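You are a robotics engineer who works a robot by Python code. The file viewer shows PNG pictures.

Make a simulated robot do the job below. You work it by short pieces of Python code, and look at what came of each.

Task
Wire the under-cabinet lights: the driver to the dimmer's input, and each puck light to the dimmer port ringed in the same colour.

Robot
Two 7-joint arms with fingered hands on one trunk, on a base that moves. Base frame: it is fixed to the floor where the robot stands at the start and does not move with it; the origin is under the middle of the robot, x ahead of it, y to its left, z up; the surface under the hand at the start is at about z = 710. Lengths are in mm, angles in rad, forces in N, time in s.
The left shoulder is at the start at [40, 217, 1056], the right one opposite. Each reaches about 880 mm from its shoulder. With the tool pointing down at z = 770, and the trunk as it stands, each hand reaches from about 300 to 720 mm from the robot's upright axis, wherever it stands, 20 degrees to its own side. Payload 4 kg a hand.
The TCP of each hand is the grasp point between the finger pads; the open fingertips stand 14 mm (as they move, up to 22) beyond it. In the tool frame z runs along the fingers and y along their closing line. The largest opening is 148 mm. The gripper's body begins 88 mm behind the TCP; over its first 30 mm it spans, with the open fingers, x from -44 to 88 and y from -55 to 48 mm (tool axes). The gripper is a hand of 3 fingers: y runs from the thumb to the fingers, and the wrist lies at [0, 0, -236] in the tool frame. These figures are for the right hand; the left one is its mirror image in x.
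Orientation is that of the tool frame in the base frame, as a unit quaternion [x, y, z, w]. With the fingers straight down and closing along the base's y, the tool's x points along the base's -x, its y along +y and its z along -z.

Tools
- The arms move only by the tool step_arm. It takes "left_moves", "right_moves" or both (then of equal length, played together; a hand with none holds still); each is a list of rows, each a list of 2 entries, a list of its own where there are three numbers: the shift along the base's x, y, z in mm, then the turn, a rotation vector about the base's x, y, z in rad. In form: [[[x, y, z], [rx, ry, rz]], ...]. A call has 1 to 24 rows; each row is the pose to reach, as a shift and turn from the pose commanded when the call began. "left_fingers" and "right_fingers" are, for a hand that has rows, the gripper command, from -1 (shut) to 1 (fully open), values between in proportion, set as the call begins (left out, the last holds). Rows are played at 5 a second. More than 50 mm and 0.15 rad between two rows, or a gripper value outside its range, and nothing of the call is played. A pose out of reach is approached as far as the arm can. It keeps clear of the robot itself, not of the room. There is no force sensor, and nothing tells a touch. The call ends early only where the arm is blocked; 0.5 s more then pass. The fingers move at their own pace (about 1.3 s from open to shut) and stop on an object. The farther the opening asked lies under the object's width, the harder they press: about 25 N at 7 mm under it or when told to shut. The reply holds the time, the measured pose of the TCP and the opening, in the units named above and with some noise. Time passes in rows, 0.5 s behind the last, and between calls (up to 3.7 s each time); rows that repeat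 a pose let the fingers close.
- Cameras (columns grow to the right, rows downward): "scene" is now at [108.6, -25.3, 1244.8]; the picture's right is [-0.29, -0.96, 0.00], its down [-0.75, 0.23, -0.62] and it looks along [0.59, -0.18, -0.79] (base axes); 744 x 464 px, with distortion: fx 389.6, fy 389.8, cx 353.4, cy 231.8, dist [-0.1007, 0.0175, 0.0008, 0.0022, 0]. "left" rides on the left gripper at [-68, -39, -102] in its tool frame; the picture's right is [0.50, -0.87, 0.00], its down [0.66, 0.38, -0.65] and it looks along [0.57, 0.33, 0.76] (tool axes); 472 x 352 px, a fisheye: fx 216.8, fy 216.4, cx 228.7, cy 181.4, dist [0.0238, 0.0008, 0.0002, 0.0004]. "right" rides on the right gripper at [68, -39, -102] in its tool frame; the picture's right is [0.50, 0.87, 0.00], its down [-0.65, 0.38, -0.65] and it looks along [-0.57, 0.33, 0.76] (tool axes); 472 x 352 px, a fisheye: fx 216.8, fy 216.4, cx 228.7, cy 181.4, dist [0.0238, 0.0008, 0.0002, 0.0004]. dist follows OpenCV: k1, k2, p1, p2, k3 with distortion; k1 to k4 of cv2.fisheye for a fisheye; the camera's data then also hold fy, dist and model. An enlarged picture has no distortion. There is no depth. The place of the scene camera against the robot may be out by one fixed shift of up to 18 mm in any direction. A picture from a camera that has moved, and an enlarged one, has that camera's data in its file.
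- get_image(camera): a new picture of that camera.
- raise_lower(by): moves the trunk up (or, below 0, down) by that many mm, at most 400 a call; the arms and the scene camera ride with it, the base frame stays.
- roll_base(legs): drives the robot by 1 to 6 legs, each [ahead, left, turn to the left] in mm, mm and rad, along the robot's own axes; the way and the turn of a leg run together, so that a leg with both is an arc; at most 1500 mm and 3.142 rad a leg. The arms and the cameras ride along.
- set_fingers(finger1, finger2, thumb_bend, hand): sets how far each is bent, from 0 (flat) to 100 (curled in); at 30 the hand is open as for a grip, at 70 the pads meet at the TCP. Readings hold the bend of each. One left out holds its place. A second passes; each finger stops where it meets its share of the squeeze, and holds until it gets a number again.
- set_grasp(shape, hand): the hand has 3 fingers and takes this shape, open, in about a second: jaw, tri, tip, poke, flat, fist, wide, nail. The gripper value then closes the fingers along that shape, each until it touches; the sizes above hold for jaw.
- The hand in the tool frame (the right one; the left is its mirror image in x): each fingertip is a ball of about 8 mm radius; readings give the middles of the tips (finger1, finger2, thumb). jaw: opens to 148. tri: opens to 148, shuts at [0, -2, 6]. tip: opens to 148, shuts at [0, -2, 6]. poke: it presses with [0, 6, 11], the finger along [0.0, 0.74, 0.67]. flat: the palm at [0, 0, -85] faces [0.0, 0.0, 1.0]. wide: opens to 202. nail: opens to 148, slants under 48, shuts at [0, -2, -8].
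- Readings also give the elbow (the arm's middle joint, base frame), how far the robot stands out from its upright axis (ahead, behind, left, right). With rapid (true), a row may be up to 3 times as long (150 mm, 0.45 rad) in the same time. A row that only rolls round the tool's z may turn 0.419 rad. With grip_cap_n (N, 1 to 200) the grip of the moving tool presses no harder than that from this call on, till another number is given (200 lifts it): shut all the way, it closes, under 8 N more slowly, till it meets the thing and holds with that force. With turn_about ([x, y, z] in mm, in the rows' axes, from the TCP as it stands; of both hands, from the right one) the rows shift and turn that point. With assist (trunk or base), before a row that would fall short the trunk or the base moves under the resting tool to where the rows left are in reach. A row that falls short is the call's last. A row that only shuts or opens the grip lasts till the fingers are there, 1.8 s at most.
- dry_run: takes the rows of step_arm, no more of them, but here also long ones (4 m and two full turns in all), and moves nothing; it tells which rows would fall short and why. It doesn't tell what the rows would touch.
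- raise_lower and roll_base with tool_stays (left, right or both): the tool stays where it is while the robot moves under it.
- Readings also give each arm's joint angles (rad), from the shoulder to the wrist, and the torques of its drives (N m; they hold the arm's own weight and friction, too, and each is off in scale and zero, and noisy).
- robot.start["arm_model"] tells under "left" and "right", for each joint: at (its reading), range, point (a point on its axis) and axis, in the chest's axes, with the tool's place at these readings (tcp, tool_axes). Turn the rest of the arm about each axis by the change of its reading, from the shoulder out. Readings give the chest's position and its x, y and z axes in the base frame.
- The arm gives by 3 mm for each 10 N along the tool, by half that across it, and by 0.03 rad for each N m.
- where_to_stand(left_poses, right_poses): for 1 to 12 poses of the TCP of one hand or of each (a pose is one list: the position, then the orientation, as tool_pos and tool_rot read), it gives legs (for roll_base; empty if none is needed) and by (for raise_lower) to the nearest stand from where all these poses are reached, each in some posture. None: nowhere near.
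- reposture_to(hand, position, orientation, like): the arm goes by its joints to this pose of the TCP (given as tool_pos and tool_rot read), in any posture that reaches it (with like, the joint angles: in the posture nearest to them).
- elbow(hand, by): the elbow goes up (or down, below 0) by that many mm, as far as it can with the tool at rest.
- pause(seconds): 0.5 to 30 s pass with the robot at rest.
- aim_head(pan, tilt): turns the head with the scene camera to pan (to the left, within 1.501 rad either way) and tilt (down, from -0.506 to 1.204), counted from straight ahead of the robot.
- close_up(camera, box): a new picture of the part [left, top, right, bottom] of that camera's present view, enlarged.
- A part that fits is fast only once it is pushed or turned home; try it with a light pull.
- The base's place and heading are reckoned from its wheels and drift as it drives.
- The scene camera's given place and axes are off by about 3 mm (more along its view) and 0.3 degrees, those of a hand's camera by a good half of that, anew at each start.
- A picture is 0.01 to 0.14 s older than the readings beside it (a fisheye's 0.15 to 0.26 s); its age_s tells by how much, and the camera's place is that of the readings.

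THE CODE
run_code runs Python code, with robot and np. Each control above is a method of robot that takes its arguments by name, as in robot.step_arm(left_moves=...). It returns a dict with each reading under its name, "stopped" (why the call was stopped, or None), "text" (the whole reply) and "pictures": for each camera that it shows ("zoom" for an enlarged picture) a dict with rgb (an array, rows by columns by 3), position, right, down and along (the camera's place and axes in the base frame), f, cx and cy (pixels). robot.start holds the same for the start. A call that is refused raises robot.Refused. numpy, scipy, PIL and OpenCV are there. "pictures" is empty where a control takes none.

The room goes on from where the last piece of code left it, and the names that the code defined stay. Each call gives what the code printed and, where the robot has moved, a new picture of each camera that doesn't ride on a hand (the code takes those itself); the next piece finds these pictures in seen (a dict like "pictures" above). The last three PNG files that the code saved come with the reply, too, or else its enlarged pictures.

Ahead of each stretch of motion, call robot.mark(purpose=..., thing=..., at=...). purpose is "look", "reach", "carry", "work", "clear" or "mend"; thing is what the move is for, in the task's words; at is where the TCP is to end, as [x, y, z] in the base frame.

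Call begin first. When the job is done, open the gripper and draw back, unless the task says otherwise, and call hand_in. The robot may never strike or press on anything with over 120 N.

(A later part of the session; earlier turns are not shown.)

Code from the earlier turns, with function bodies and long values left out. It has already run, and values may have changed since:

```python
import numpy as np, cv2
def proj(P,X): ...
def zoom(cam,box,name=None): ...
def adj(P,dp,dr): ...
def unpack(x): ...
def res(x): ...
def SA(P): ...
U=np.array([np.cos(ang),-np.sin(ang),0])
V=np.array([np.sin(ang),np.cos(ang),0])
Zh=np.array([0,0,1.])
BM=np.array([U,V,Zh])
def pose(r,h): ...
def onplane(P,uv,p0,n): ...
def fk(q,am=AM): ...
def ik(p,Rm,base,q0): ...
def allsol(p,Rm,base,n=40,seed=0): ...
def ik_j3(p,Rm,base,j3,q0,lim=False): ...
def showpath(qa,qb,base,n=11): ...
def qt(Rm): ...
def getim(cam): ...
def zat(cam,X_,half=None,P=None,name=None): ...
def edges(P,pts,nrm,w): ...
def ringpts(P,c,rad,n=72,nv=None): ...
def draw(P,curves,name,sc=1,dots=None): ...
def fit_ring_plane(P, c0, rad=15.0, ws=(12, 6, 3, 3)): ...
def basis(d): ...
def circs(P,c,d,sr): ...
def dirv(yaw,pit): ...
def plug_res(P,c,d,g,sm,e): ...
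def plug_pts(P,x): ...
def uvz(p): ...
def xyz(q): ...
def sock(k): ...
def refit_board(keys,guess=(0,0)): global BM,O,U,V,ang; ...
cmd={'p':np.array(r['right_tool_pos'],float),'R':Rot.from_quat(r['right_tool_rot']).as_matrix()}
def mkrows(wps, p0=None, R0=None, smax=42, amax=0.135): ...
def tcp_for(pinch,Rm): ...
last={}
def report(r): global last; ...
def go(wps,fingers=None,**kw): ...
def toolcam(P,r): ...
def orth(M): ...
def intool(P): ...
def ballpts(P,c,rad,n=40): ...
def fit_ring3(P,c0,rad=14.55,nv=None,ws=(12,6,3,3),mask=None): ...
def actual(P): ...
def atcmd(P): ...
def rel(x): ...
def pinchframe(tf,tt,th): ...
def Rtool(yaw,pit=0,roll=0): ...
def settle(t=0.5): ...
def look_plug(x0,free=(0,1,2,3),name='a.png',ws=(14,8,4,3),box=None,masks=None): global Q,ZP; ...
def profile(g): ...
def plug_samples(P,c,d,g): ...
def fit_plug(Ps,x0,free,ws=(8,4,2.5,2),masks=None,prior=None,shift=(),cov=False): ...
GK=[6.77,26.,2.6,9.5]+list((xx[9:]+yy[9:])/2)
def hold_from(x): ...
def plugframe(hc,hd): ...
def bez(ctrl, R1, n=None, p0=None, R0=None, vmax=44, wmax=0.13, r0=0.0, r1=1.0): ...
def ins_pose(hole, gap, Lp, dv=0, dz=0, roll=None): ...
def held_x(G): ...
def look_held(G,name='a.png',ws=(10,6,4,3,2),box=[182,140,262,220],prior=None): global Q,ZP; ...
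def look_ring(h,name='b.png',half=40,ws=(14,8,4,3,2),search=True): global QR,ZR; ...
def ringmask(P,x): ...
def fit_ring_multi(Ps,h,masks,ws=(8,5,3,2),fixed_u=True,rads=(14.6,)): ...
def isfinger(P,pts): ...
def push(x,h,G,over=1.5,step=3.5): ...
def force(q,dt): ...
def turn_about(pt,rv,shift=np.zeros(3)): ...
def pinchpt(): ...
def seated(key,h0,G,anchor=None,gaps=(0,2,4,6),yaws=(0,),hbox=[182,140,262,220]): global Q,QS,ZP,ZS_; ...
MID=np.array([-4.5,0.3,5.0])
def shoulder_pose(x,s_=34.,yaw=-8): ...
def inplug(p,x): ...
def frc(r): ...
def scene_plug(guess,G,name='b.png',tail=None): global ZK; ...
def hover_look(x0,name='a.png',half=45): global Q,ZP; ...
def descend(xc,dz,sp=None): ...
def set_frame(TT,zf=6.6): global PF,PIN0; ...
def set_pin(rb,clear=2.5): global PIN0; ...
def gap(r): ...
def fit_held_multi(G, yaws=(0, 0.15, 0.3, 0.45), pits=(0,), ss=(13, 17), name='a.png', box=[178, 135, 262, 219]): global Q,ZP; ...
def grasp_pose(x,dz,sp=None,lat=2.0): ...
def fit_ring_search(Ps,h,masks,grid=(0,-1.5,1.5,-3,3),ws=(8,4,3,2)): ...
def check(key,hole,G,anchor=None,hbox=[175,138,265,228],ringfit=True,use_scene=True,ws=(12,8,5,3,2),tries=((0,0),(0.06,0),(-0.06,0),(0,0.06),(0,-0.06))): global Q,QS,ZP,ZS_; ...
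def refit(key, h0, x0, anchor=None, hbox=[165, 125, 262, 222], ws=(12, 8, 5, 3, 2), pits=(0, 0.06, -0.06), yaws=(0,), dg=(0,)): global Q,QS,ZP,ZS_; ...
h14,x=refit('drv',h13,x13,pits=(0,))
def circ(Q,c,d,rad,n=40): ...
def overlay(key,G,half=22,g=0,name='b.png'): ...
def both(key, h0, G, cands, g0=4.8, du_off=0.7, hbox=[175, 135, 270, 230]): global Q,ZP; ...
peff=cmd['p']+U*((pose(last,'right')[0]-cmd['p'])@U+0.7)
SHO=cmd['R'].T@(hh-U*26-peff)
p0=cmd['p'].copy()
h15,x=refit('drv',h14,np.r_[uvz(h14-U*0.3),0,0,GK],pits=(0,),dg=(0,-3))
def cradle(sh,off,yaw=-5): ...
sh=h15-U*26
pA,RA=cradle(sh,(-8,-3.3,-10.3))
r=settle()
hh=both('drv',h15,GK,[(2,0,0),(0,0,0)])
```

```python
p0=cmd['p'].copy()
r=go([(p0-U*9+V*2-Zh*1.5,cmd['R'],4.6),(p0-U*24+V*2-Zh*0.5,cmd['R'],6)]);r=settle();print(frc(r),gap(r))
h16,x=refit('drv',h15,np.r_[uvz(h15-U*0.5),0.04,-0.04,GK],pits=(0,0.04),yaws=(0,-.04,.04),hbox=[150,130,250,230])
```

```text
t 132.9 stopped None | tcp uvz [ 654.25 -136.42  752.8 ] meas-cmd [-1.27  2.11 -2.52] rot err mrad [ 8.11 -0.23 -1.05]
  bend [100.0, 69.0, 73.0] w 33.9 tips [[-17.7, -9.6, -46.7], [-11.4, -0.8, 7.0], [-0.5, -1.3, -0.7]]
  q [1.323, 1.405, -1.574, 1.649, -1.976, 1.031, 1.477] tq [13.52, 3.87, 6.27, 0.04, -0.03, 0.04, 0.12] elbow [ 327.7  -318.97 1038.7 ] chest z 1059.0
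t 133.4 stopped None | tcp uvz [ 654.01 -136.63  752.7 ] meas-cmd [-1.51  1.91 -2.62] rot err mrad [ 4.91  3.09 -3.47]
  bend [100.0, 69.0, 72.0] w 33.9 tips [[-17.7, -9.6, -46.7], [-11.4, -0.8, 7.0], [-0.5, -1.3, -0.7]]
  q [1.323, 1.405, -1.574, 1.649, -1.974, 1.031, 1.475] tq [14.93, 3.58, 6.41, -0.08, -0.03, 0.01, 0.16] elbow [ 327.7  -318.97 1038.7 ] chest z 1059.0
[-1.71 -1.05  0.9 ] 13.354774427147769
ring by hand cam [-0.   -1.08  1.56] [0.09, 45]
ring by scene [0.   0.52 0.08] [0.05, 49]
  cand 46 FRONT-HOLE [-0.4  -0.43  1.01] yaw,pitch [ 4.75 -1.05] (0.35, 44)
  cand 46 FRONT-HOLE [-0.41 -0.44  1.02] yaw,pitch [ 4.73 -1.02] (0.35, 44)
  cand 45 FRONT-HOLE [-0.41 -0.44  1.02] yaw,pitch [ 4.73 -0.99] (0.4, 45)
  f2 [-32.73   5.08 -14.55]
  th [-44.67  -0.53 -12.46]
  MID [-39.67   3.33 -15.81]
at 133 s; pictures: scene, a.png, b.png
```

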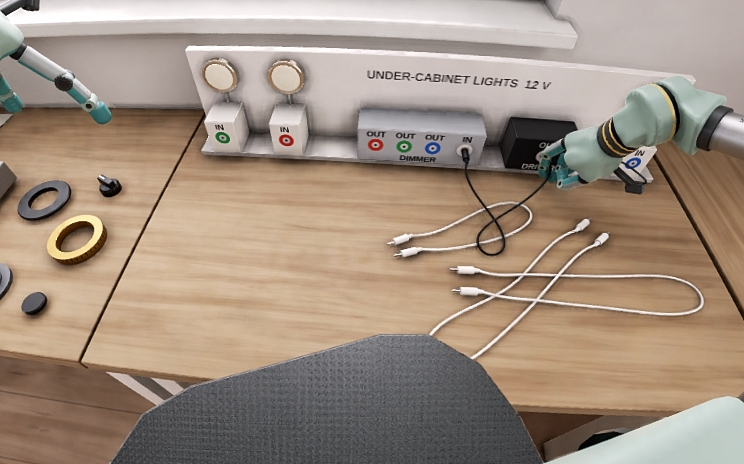

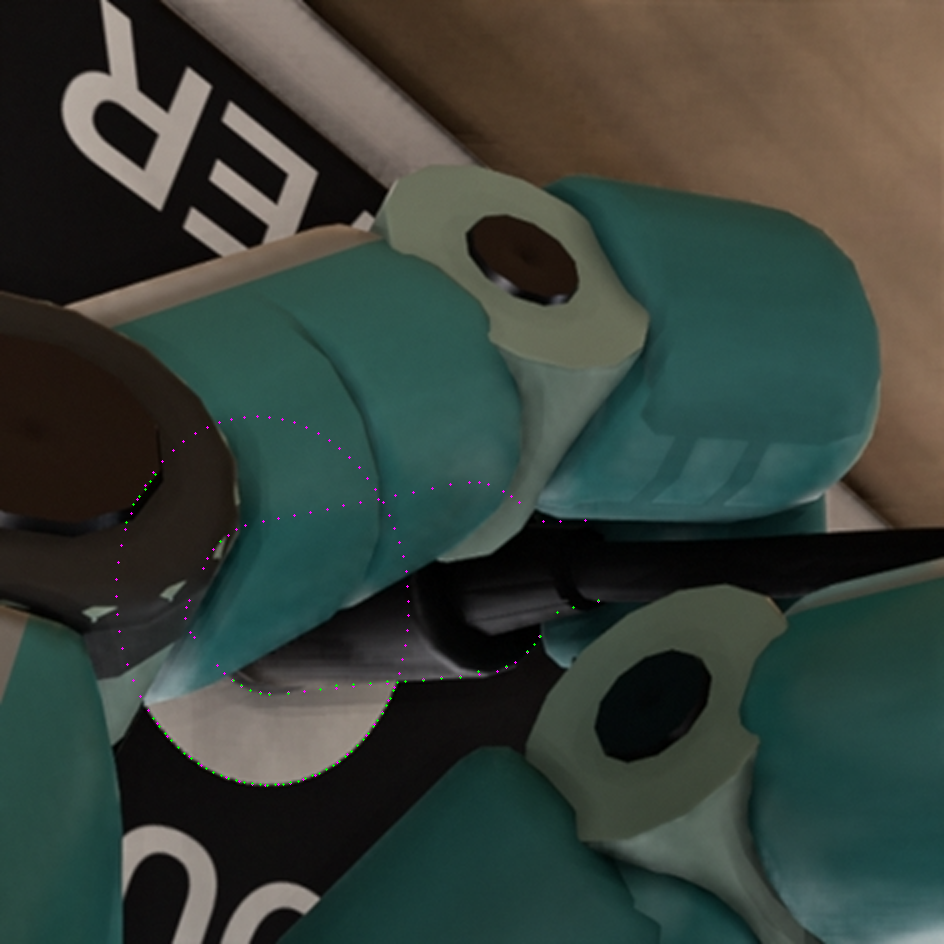

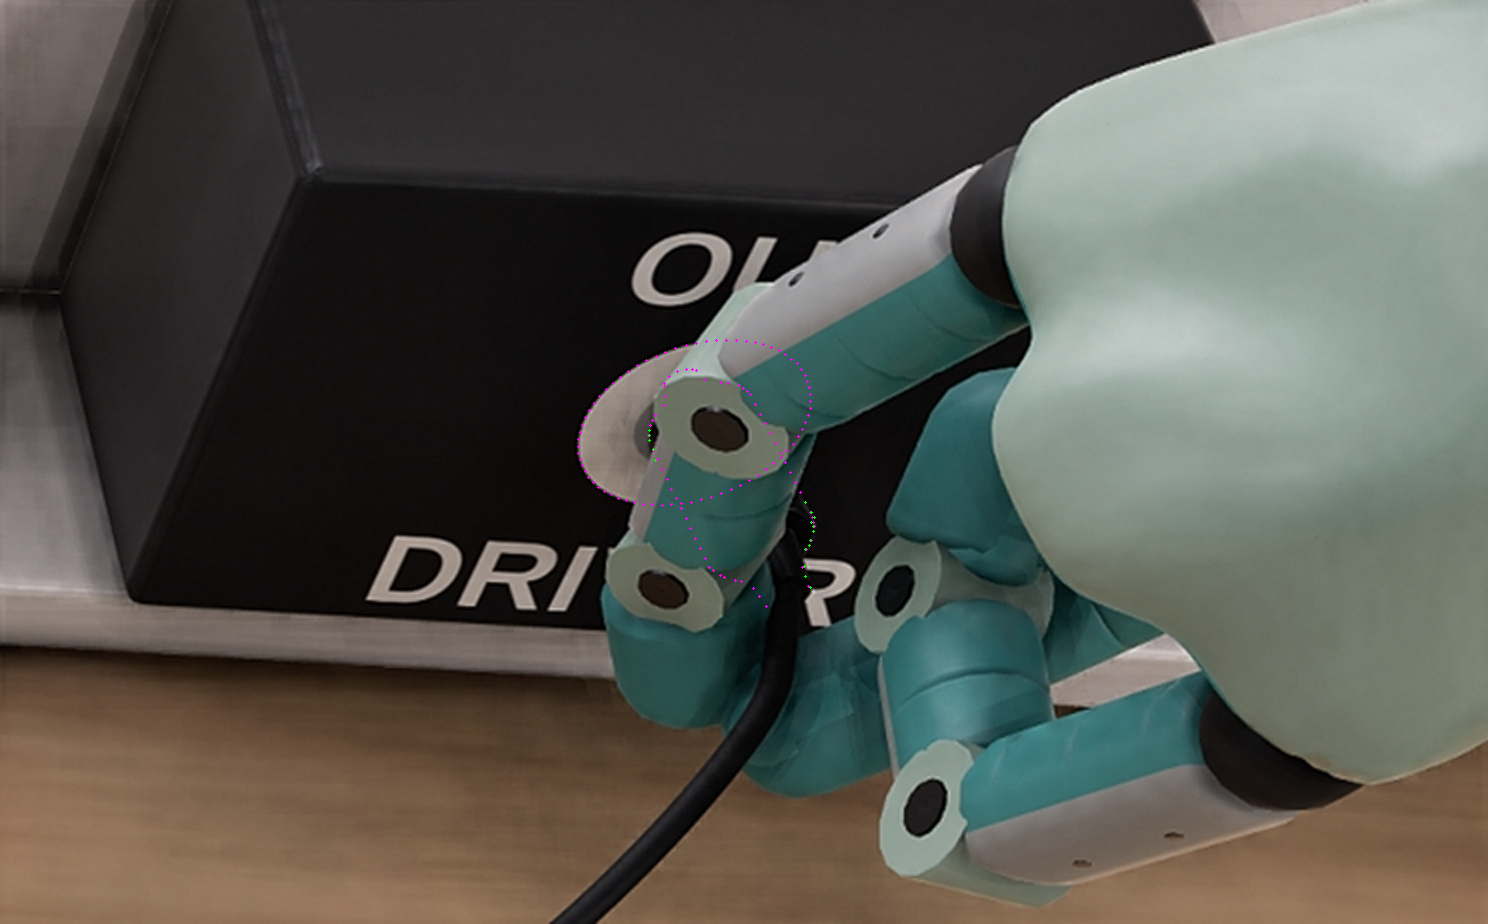

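```python
robot.mark(purpose='clear',thing='black driver cable, plug in the driver output',at=[float(v) for v in cmd['p']+Zh*40])
r=robot.set_fingers(finger2=60,thumb_bend=57,hand='right');report(r);r=settle();print(frc(r))
h17,x=refit('drv',h16,np.r_[uvz(h16-U*0.5),0.04,-0.04,GK],pits=(0,0.04),yaws=(0,-.04,.04),hbox=[150,130,250,230])
```

```text
t 134.5 stopped None | tcp uvz [ 653.17 -136.42  752.8 ] meas-cmd [-2.34  2.11 -2.52] rot err mrad [ 4.91  3.09 -3.47]
  bend [100.0, 60.0, 57.0] w 35.7 tips [[-17.7, -9.6, -46.7], [-22.5, 13.0, 5.8], [-0.2, -26.0, -1.8]]
  q [1.323, 1.407, -1.574, 1.651, -1.976, 1.031, 1.477] tq [14.98, 3.43, 6.35, -0.14, 0.0, -0.35, 0.25] elbow [ 325.55 -318.97 1036.6 ] chest z 1059.0
t 135.0 stopped None | tcp uvz [ 653.17 -136.42  752.8 ] meas-cmd [-2.34  2.11 -2.52] rot err mrad [ 4.91  3.09 -3.47]
  bend [100.0, 60.0, 57.0] w 35.5 tips [[-17.7, -9.6, -46.7], [-23.1, 13.2, 5.8], [-0.3, -25.0, -0.5]]
  q [1.323, 1.407, -1.574, 1.651, -1.976, 1.031, 1.475] tq [15.05, 2.93, 6.31, 0.16, -0.06, -0.32, 0.16] elbow [ 325.55 -318.97 1036.6 ] chest z 1059.0
[ 0.35  0.18 -0.56]
ring by hand cam [ 0.    0.1  -0.34] [0.19, 96]
ring by scene [-0.    0.61 -0.  ] [0.05, 18]
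  cand 115 FRONT-HOLE [-0.94  0.05  0.18] yaw,pitch [ 3.49 -2.45] (0.34, 108)
  cand 115 FRONT-HOLE [-0.94  0.05  0.17] yaw,pitch [ 3.49 -2.45] (0.34, 108)
  cand 115 FRONT-HOLE [-0.94  0.05  0.18] yaw,pitch [ 3.48 -2.45] (0.34, 108)
  f2 [-28.84  20.58  -7.8 ]
  th [-34.24 -23.78 -12.41]
  MID [-38.9    1.84 -15.57]
at 135 s; pictures: scene, a.png, b.png
```

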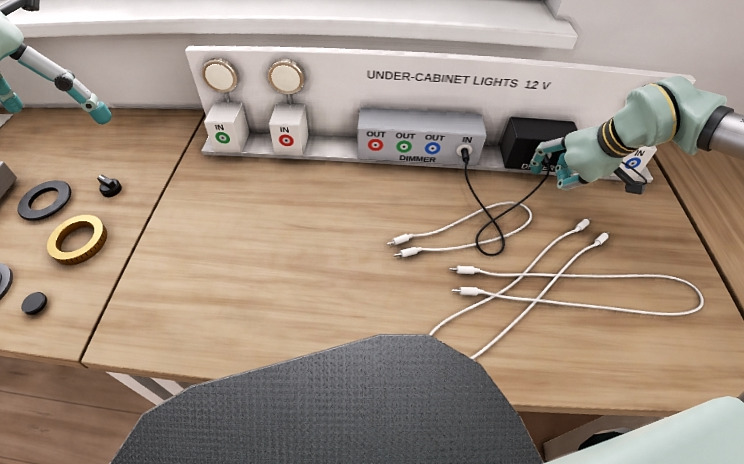

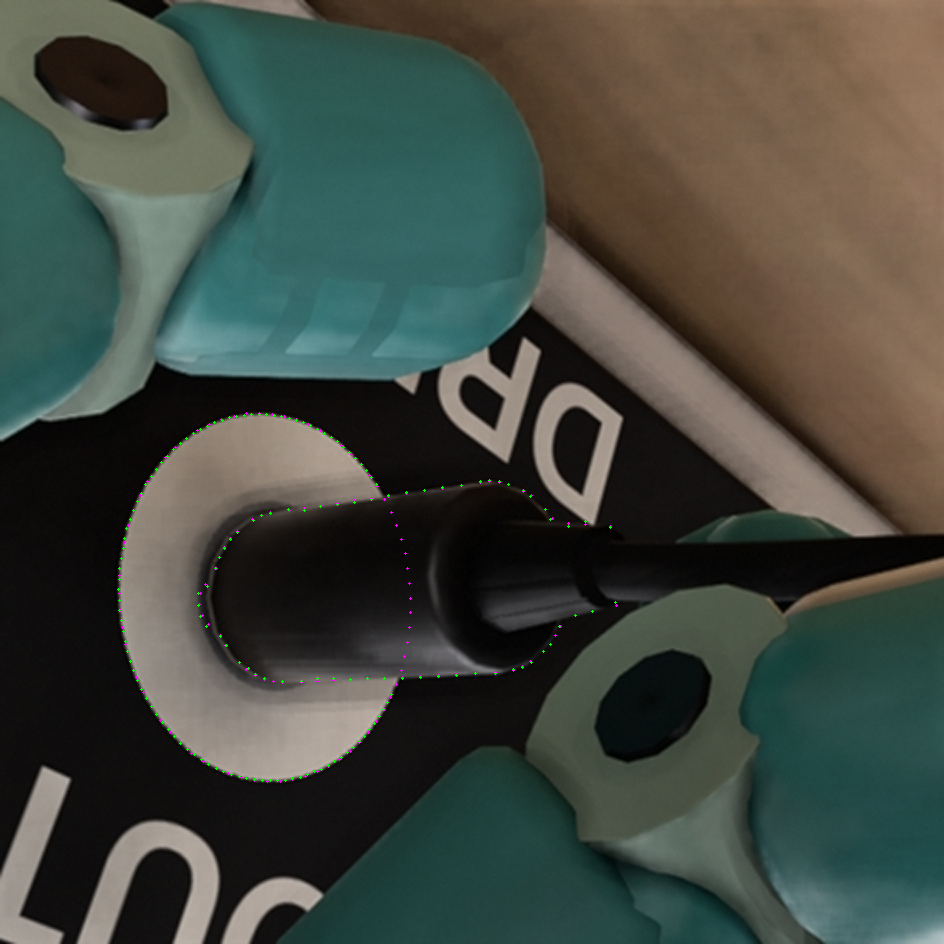

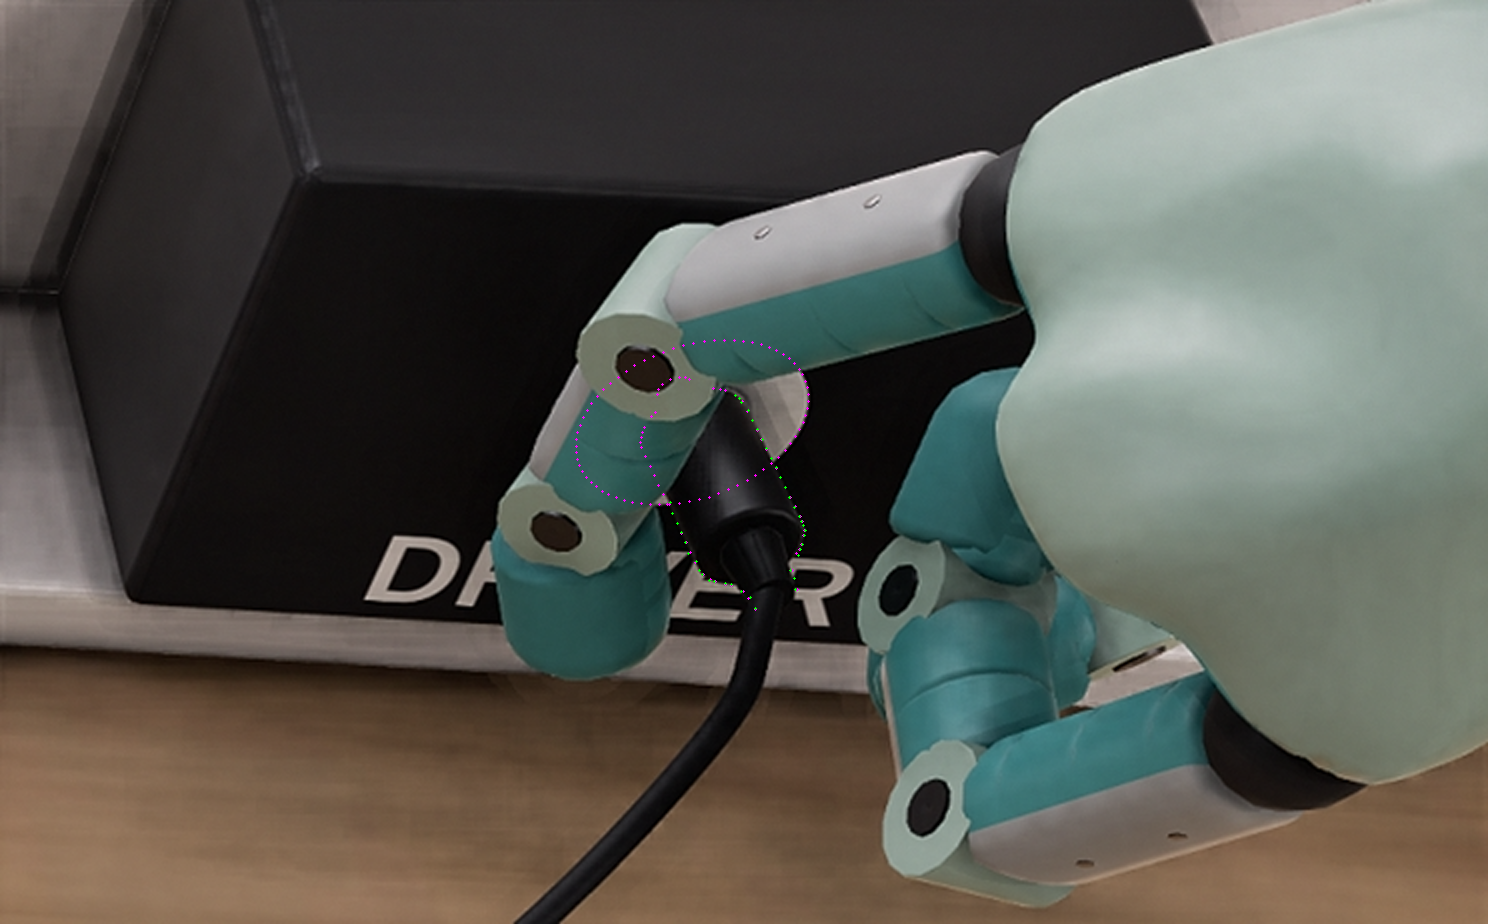

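```python
S=xyz(x[:3])-dirv(*x[3:5])*26;S0=h17-U*26;print((S-S0)@BM.T)
pA,RA=cradle(S,(-10,-3.5,-8.7));print((pA-cmd['p'])@BM.T)
robot.mark(purpose='mend',thing='black driver cable, press the plug square and fully home in the driver output',at=[float(v) for v in cradle(S0,(9,-2.5,-6.5))[0]])
r=go([(pA,RA,6)])
r=robot.set_fingers(finger2=73,thumb_bend=67,hand='right');report(r);print(gap(r))
r=go([cradle(S,(0.5,-3.5,-8))+(3.6,)]);r=settle();print(frc(r),gap(r))
hh=both('drv',h17,GK,[(0.9,-2.2,1.7),(0,0,0)])
```

```text
[-0.86 -1.53  1.29]
[ 3.64 -4.51  6.3 ]
t 135.9 stopped None | tcp uvz [ 656.94 -140.73  759.6 ] meas-cmd [-2.21  2.31 -2.03] rot err mrad [ 4.91  3.09 -3.47]
  bend [100.0, 60.0, 57.0] w 35.5 tips [[-17.7, -9.6, -46.7], [-23.1, 13.2, 5.8], [-0.3, -25.0, -0.5]]
  q [1.333, 1.407, -1.566, 1.63, -1.958, 1.052, 1.44] tq [15.69, 2.12, 6.55, -0.39, 0.02, -0.26, 0.19] elbow [ 326.83 -320.29 1042.4 ] chest z 1059.0
t 137.3 stopped None | tcp uvz [ 658.41 -138.2   760.2 ] meas-cmd [-0.74  4.84 -1.43] rot err mrad [ 8.11 -0.23 -1.05]
  bend [100.0, 70.0, 67.0] w 31.6 tips [[-17.7, -9.6, -46.7], [-6.9, 5.7, 4.7], [0.1, -7.6, -3.2]]
  q [1.333, 1.403, -1.566, 1.628, -1.958, 1.051, 1.44] tq [12.99, 4.35, 5.51, -0.68, -0.21, 0.57, 0.17] elbow [ 327.41 -317.69 1038.8 ] chest z 1059.0
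16.97939928266015
t 138.6 stopped None | tcp uvz [ 665.21 -141.73  760.6 ] meas-cmd [-4.45  1.31 -1.73] rot err mrad [ 5.45  7.64 -4.93]
  bend [100.0, 73.0, 66.0] w 28.4 tips [[-17.7, -9.6, -46.7], [0.9, 7.9, 0.9], [0.0, -4.2, -7.3]]
  q [1.335, 1.384, -1.562, 1.588, -1.943, 1.063, 1.41] tq [19.01, 2.34, 8.95, -2.47, -0.89, -2.26, 0.15] elbow [ 333.64 -314.44 1035.8 ] chest z 1059.0
t 139.1 stopped None | tcp uvz [ 664.78 -142.01  759.5 ] meas-cmd [-4.87  1.03 -2.83] rot err mrad [ 6.26  5.87 -4.96]
  bend [100.0, 72.0, 69.0] w 30.5 tips [[-17.7, -9.6, -46.7], [-0.8, 9.7, 3.0], [-0.5, -1.8, -5.2]]
  q [1.335, 1.386, -1.56, 1.588, -1.943, 1.063, 1.408] tq [19.23, 2.5, 8.74, -1.72, -0.47, -2.13, 0.17] elbow [ 333.64 -314.44 1035.8 ] chest z 1059.1
[8.35 1.87 1.81] 14.127278577277366
hand ring [-0.    1.32  0.75] [0.17, 49]
scene ring [0.   0.29 0.05] [0.07, 48]
at 139 s; pictures: scene, a.png, b.png
```

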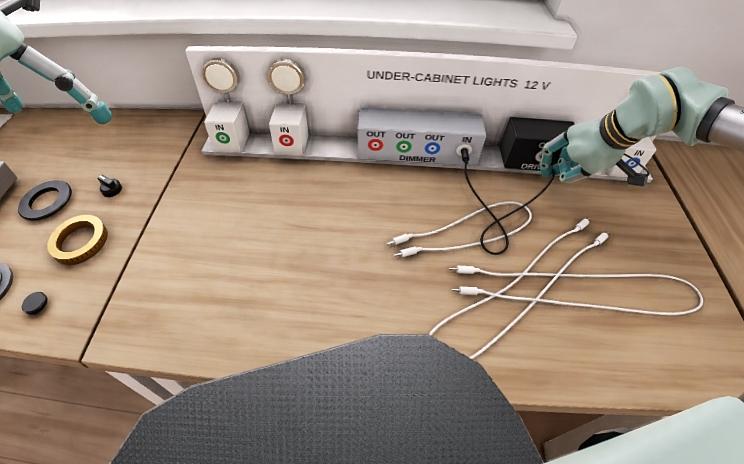

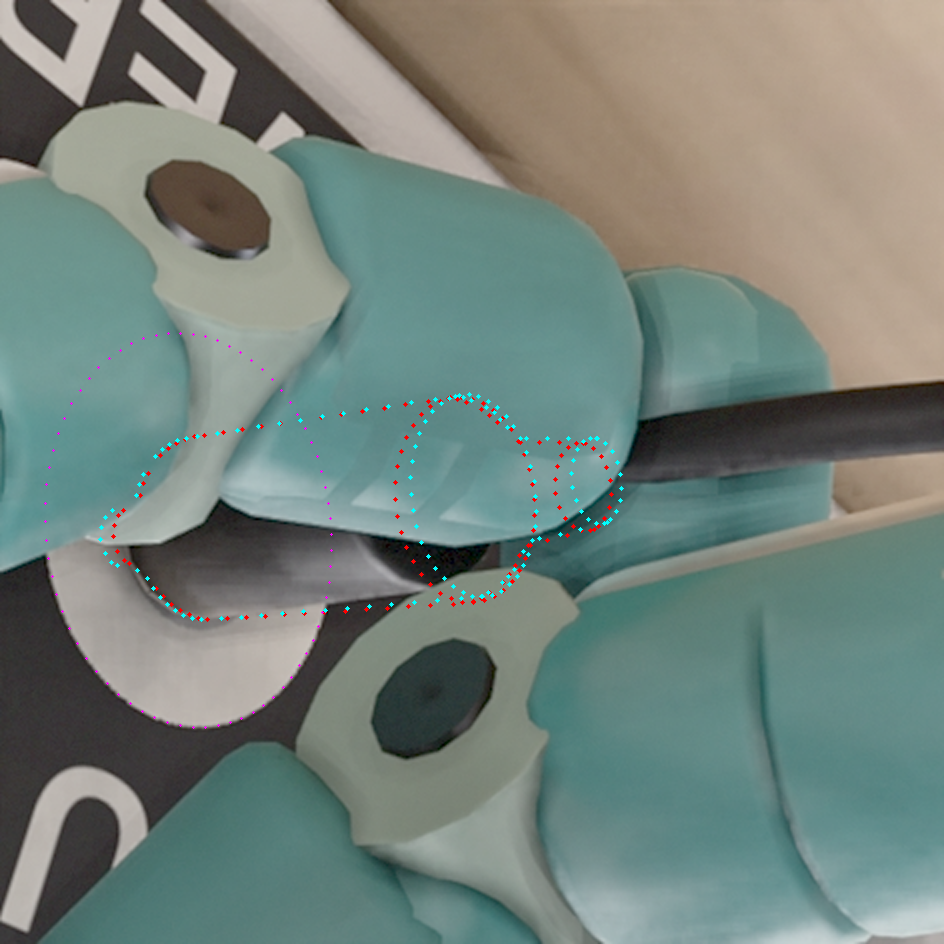

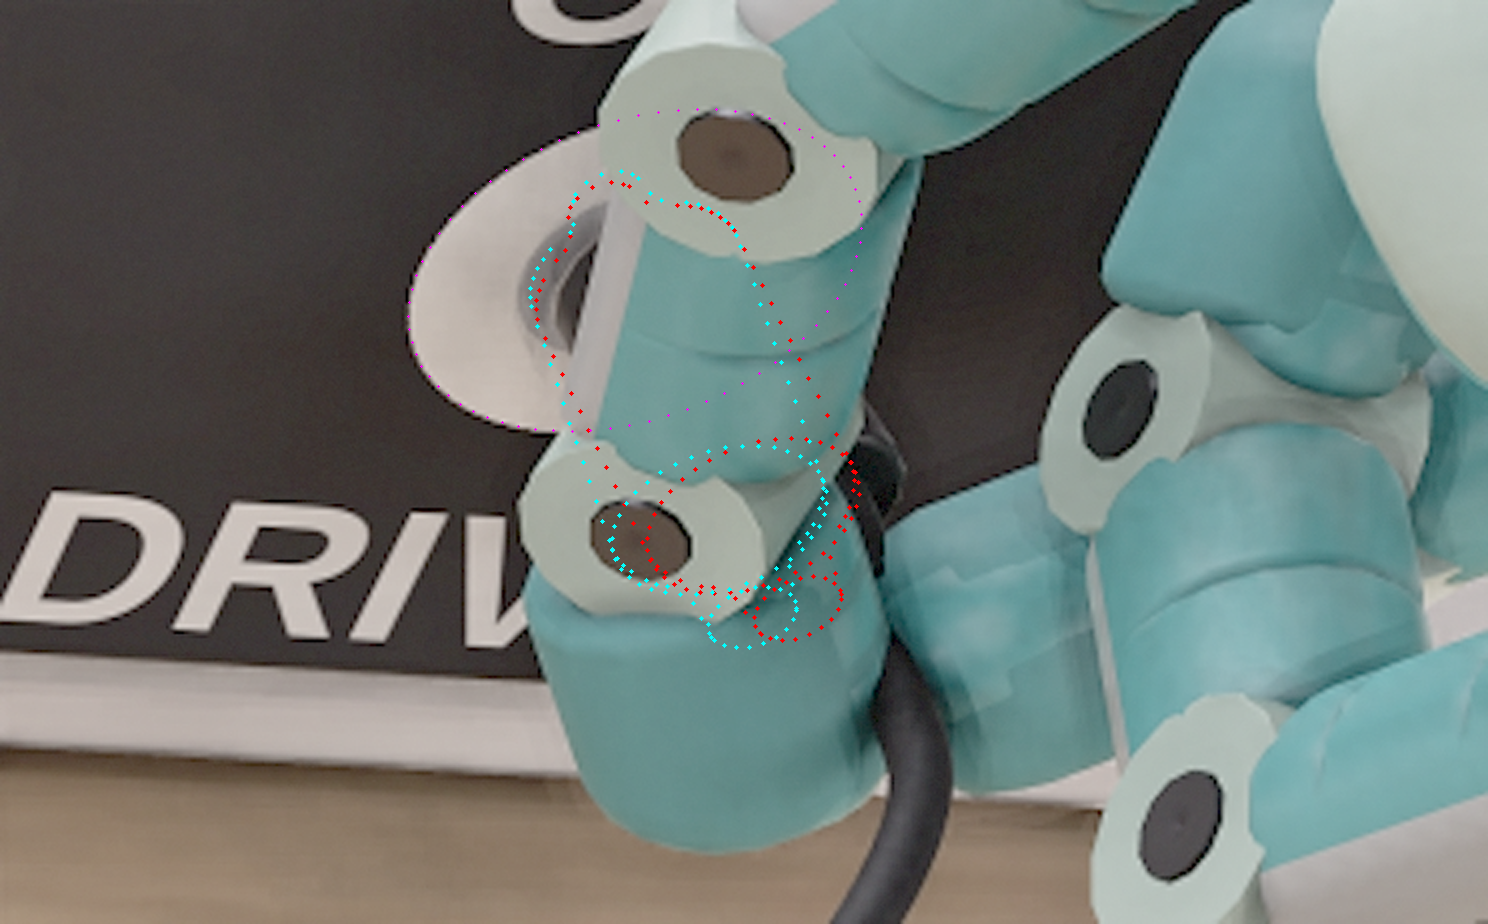

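```python
r=go([(cmd['p']+V*6.5-Zh*1.5+U*2,cmd['R'],2.4)]);r=settle();print(frc(r),gap(r))
hh=both('drv',h17,GK,[(2,0,0),(0,0,0)])
```

```text
t 140.4 stopped None | tcp uvz [ 669.57 -135.14  758.9 ] meas-cmd [-2.08  1.41 -1.93] rot err mrad [ 3.93  2.65 -7.81]
  bend [100.0, 76.0, 67.0] w 32.8 tips [[-17.7, -9.6, -46.7], [6.3, 5.9, -1.9], [-0.1, -7.9, -1.2]]
  q [1.386, 1.368, -1.625, 1.583, -1.943, 1.045, 1.436] tq [18.84, 1.08, 7.96, -0.51, -0.11, -1.2, 0.09] elbow [ 338.51 -313.67 1037.5 ] chest z 1061.1
t 141.0 stopped None | tcp uvz [ 669.81 -134.93  759.1 ] meas-cmd [-1.84  1.61 -1.73] rot err mrad [ 7.89  2.32 -5.02]
  bend [100.0, 76.0, 67.0] w 32.5 tips [[-17.7, -9.6, -46.7], [6.3, 5.9, -1.9], [0.6, -6.4, -2.4]]
  q [1.386, 1.368, -1.625, 1.583, -1.943, 1.045, 1.436] tq [19.63, 1.04, 8.13, -0.35, -0.07, -1.19, 0.12] elbow [ 338.51 -313.67 1037.5 ] chest z 1061.1
[3.45 2.22 2.18] 13.565765735851405
hand ring [ 0.    2.35 -0.19] [0.2, 46]
scene ring [-0.    0.57  0.2 ] [0.07, 50]
at 141 s; pictures: scene, a.png, b.png
```

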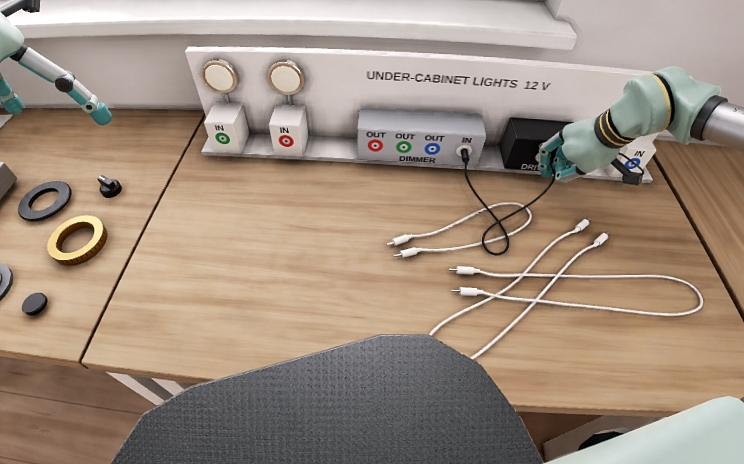

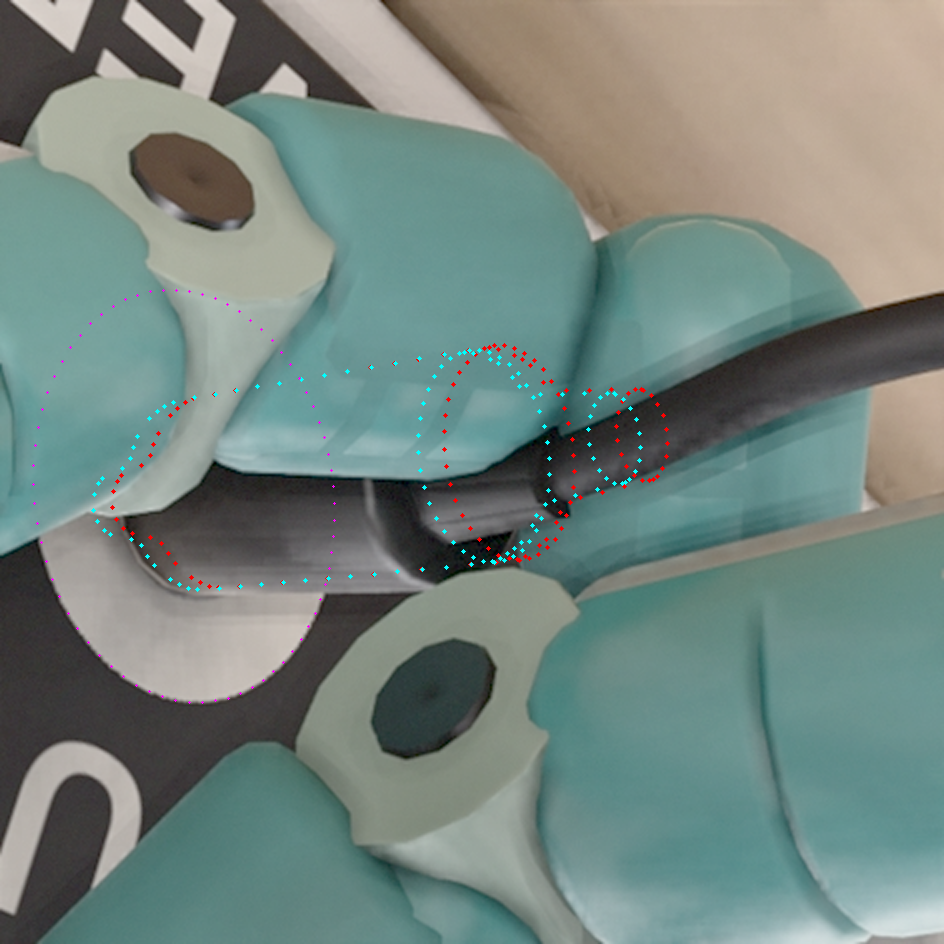

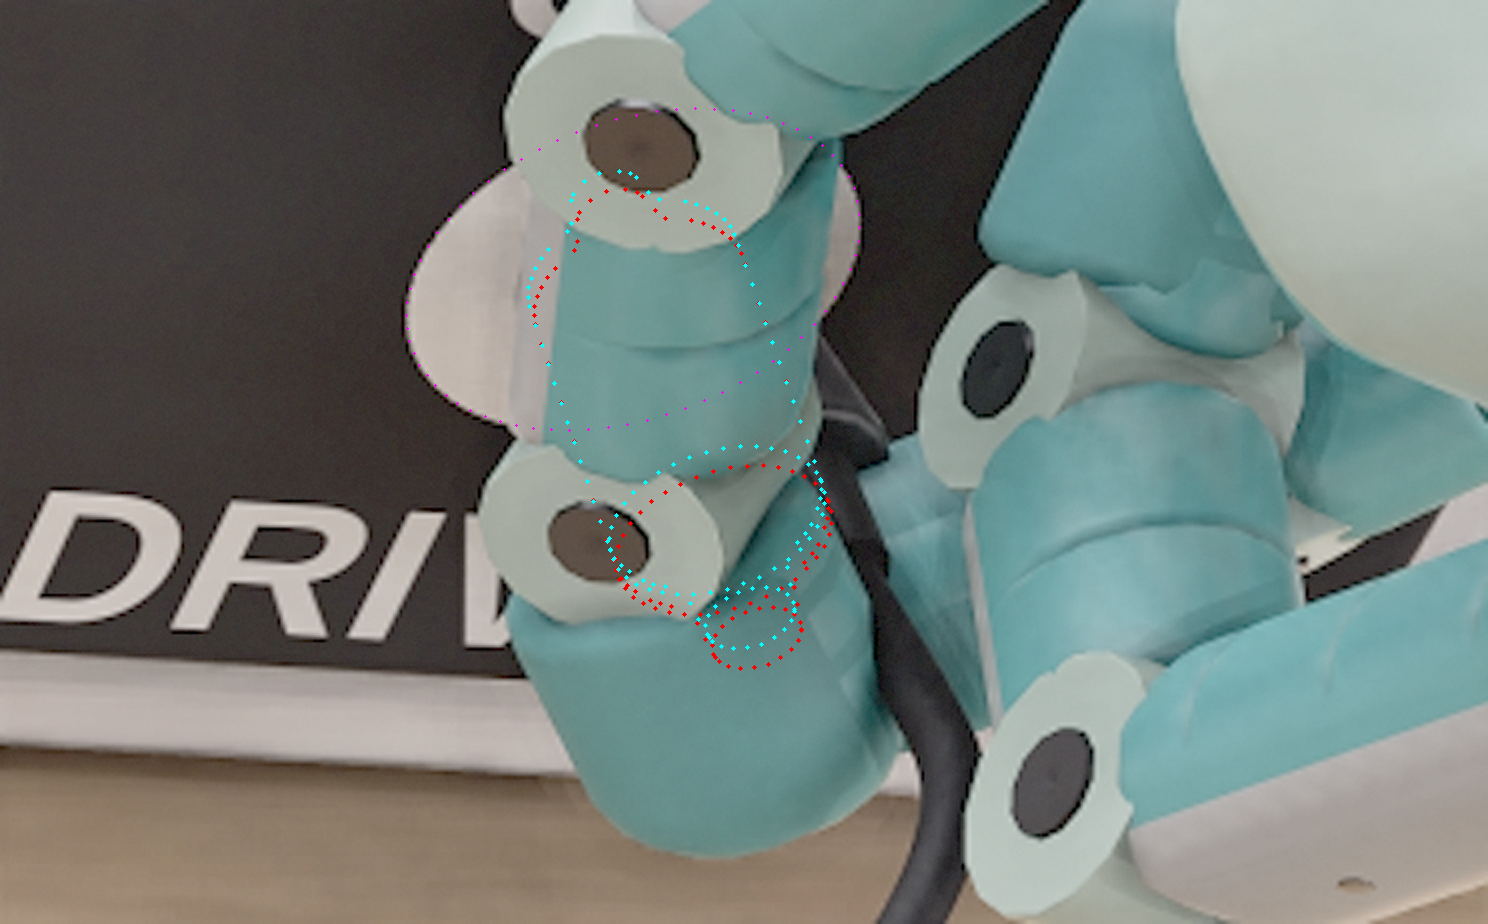

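```python
r=go([(cmd['p']-U*12-Zh*3+V*2.5,cmd['R'],6.5)])
r=robot.set_fingers(finger2=60,thumb_bend=57,hand='right');report(r);r=settle();print(frc(r))
h18,x=refit('drv',h17,np.r_[uvz(h17-U*1.0),0.06,-0.06,GK],pits=(0,0.04,-.04),yaws=(0,-.04,.04),hbox=[150,130,250,230])
```

```text
t 142.1 stopped None | tcp uvz [ 658.37 -131.65  756.8 ] meas-cmd [-1.28  2.39 -1.03] rot err mrad [ 8.51 -0.04 -3.  ]
  bend [100.0, 77.0, 67.0] w 33.7 tips [[-17.7, -9.6, -46.7], [5.6, 2.2, -2.8], [0.0, -7.6, 0.4]]
  q [1.375, 1.389, -1.625, 1.637, -1.967, 1.031, 1.478] tq [14.26, 2.69, 6.54, -0.41, 0.04, -0.17, 0.16] elbow [ 333.74 -317.63 1041.7 ] chest z 1061.1
t 143.2 stopped None | tcp uvz [ 656.23 -133.04  755.8 ] meas-cmd [-3.42  1.   -2.03] rot err mrad [ 8.51 -0.04 -3.  ]
  bend [100.0, 61.0, 58.0] w 35.9 tips [[-17.7, -9.6, -46.7], [-21.7, 13.3, 6.2], [0.0, -25.1, 0.3]]
  q [1.374, 1.393, -1.625, 1.639, -1.967, 1.031, 1.478] tq [15.23, 2.2, 6.34, 0.16, -0.01, -0.3, 0.17] elbow [ 333.03 -316.4  1039.9 ] chest z 1061.1
t 143.7 stopped None | tcp uvz [ 656.33 -133.01  755.8 ] meas-cmd [-3.32  1.04 -2.03] rot err mrad [ 8.51 -0.04 -3.  ]
  bend [100.0, 60.0, 58.0] w 35.6 tips [[-17.7, -9.6, -46.7], [-23.9, 12.6, 6.3], [-0.1, -24.5, -1.3]]
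  q [1.374, 1.391, -1.625, 1.639, -1.967, 1.031, 1.478] tq [15.61, 2.43, 6.44, -0.25, -0.03, -0.38, 0.15] elbow [ 333.03 -316.4  1039.9 ] chest z 1061.1
[ 0.76  0.51 -0.73]
ring by hand cam [ 0.    0.94 -0.9 ] [0.08, 70]
ring by scene [0.   0.59 0.01] [0.04, 36]
  cand 125 FRONT-HOLE [-1.52 -0.09  0.4 ] yaw,pitch [ 1.53 -3.34] (0.42, 128)
  cand 125 FRONT-HOLE [-1.52 -0.09  0.4 ] yaw,pitch [ 1.53 -3.34] (0.42, 128)
  cand 123 FRONT-HOLE [-1.53 -0.09  0.4 ] yaw,pitch [ 1.54 -3.36] (0.43, 127)
  f2 [-23.66  23.02  -4.89]
  th [-29.3  -21.17  -8.84]
  MID [-34.06   4.05 -12.73]
at 144 s; pictures: scene, a.png, b.png
```

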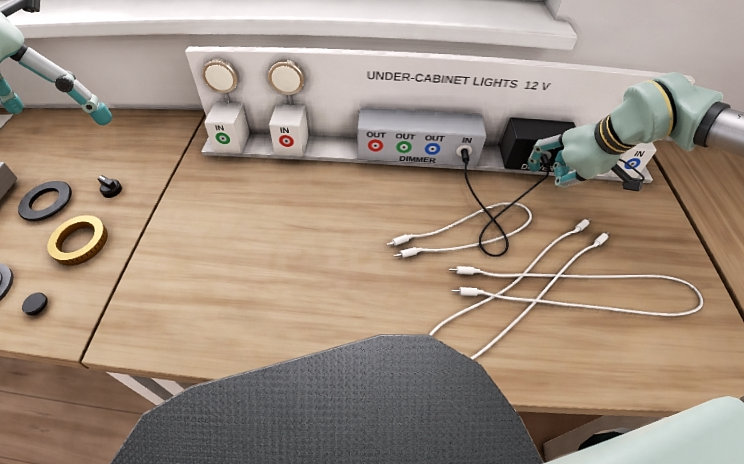

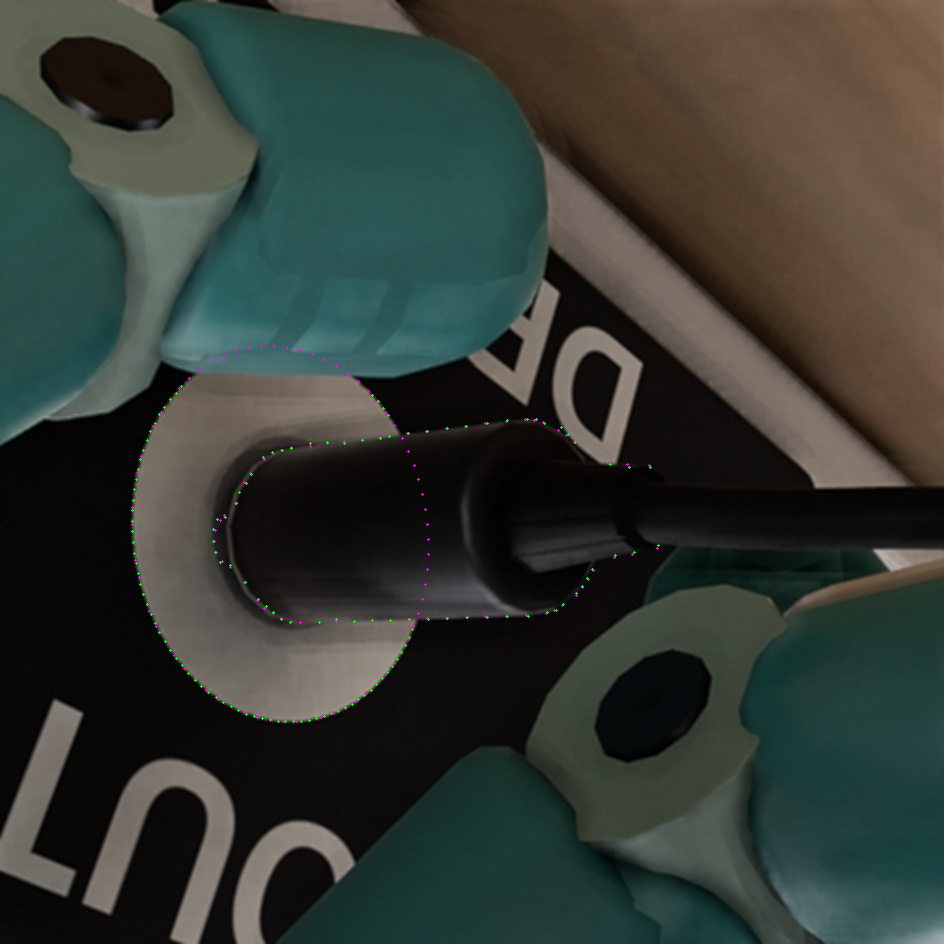

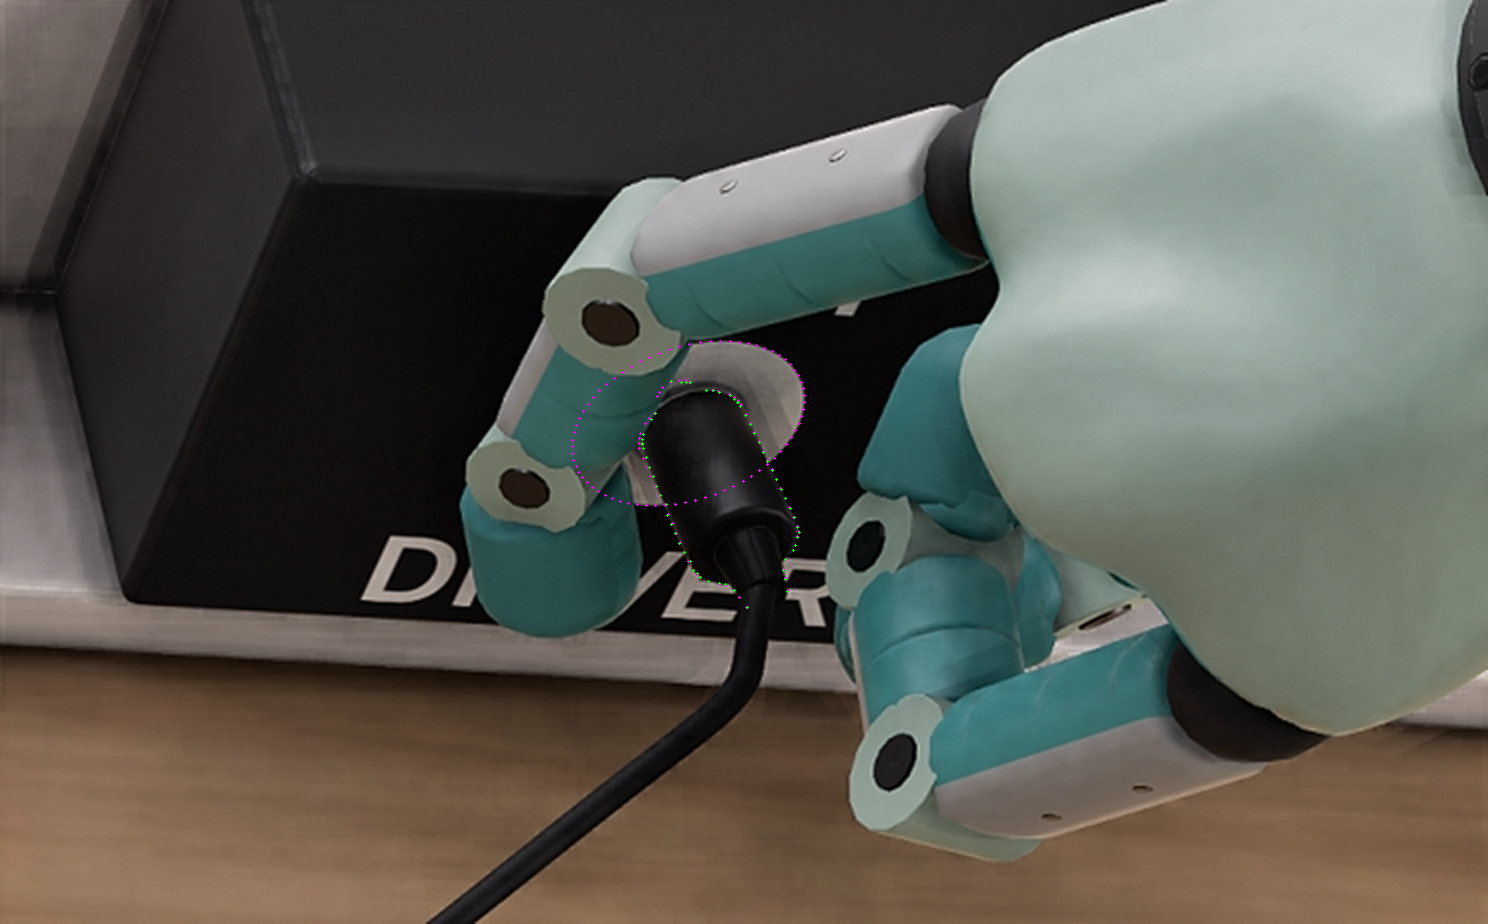

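```python
x18=x.copy()
RU=Rtool(np.radians(-6),np.radians(-12))
pt=xyz(x[:3])-dirv(*x[3:5])*33;pt=pt+V*((h18-pt)@V-0.8)-Zh*0.3;ps=pt-RU@MID;print((ps-cmd['p'])@BM.T)
print(robot.dry_run(right_moves=mkrows([(ps,RU,8)]))['text'])
r=go([(ps,RU,6)]);r=settle();print(frc(r));t0=np.array(r['right_joint torques'])
h19,x=refit('drv',h18,x18,pits=(0,),hbox=[150,120,260,230])
for nm,t in [('f2c',[-11,8.8,9.1]),('thc',[0,-3.5,0.6])]: print(nm,inplug(t,x))
```

```text
[ 2.5  -3.8  13.33]
every row is in reach
right fingertips at the last pose, as now bent (base frame): [[568.0, -386.0, 818.0], [584.0, -356.0, 772.0], [563.0, -395.0, 768.0]]
t 144.9 stopped None | tcp uvz [ 660.99 -136.31  770.6 ] meas-cmd [-1.16  1.54 -0.56] rot err mrad [ 5.65 -1.54 -3.  ]
  bend [100.0, 60.0, 58.0] w 35.6 tips [[-17.7, -9.6, -46.7], [-23.9, 12.6, 6.3], [-0.1, -24.5, -1.3]]
  q [1.452, 1.297, -1.62, 1.422, -1.836, 1.333, 1.227] tq [18.66, 1.12, 6.06, -0.23, 0.15, -0.02, 0.13] elbow [ 360.4  -293.28 1043.7 ] chest z 1061.1
t 145.4 stopped None | tcp uvz [ 661.23 -136.11  770.6 ] meas-cmd [-0.92  1.74 -0.56] rot err mrad [ 5.65 -1.54 -3.  ]
  bend [100.0, 60.0, 58.0] w 35.6 tips [[-17.7, -9.6, -46.7], [-23.9, 12.6, 6.3], [-0.1, -24.5, -1.3]]
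  q [1.454, 1.297, -1.62, 1.422, -1.836, 1.333, 1.227] tq [17.56, 1.64, 6.34, -0.09, 0.06, -0.18, 0.19] elbow [ 359.62 -295.64 1041.9 ] chest z 1061.1
[-0.21  0.62 -0.07]
ring by hand cam [-0.   -1.3   0.59] [0.1, 64]
ring by scene [ 0.    0.51 -0.04] [0.03, 43]
  cand 120 FRONT-HOLE [-1.33  0.08  0.24] yaw,pitch [ 1.75 -3.9 ] (0.35, 114)
  f2 [-20.95  20.     5.04]
  th [-28.23 -23.96   1.16]
  MID [-33.1    1.44  -1.07]
f2c [-29.91  12.4   -2.07]
thc [-36.56  -4.6    1.29]
at 145 s; pictures: scene, a.png, b.png
```

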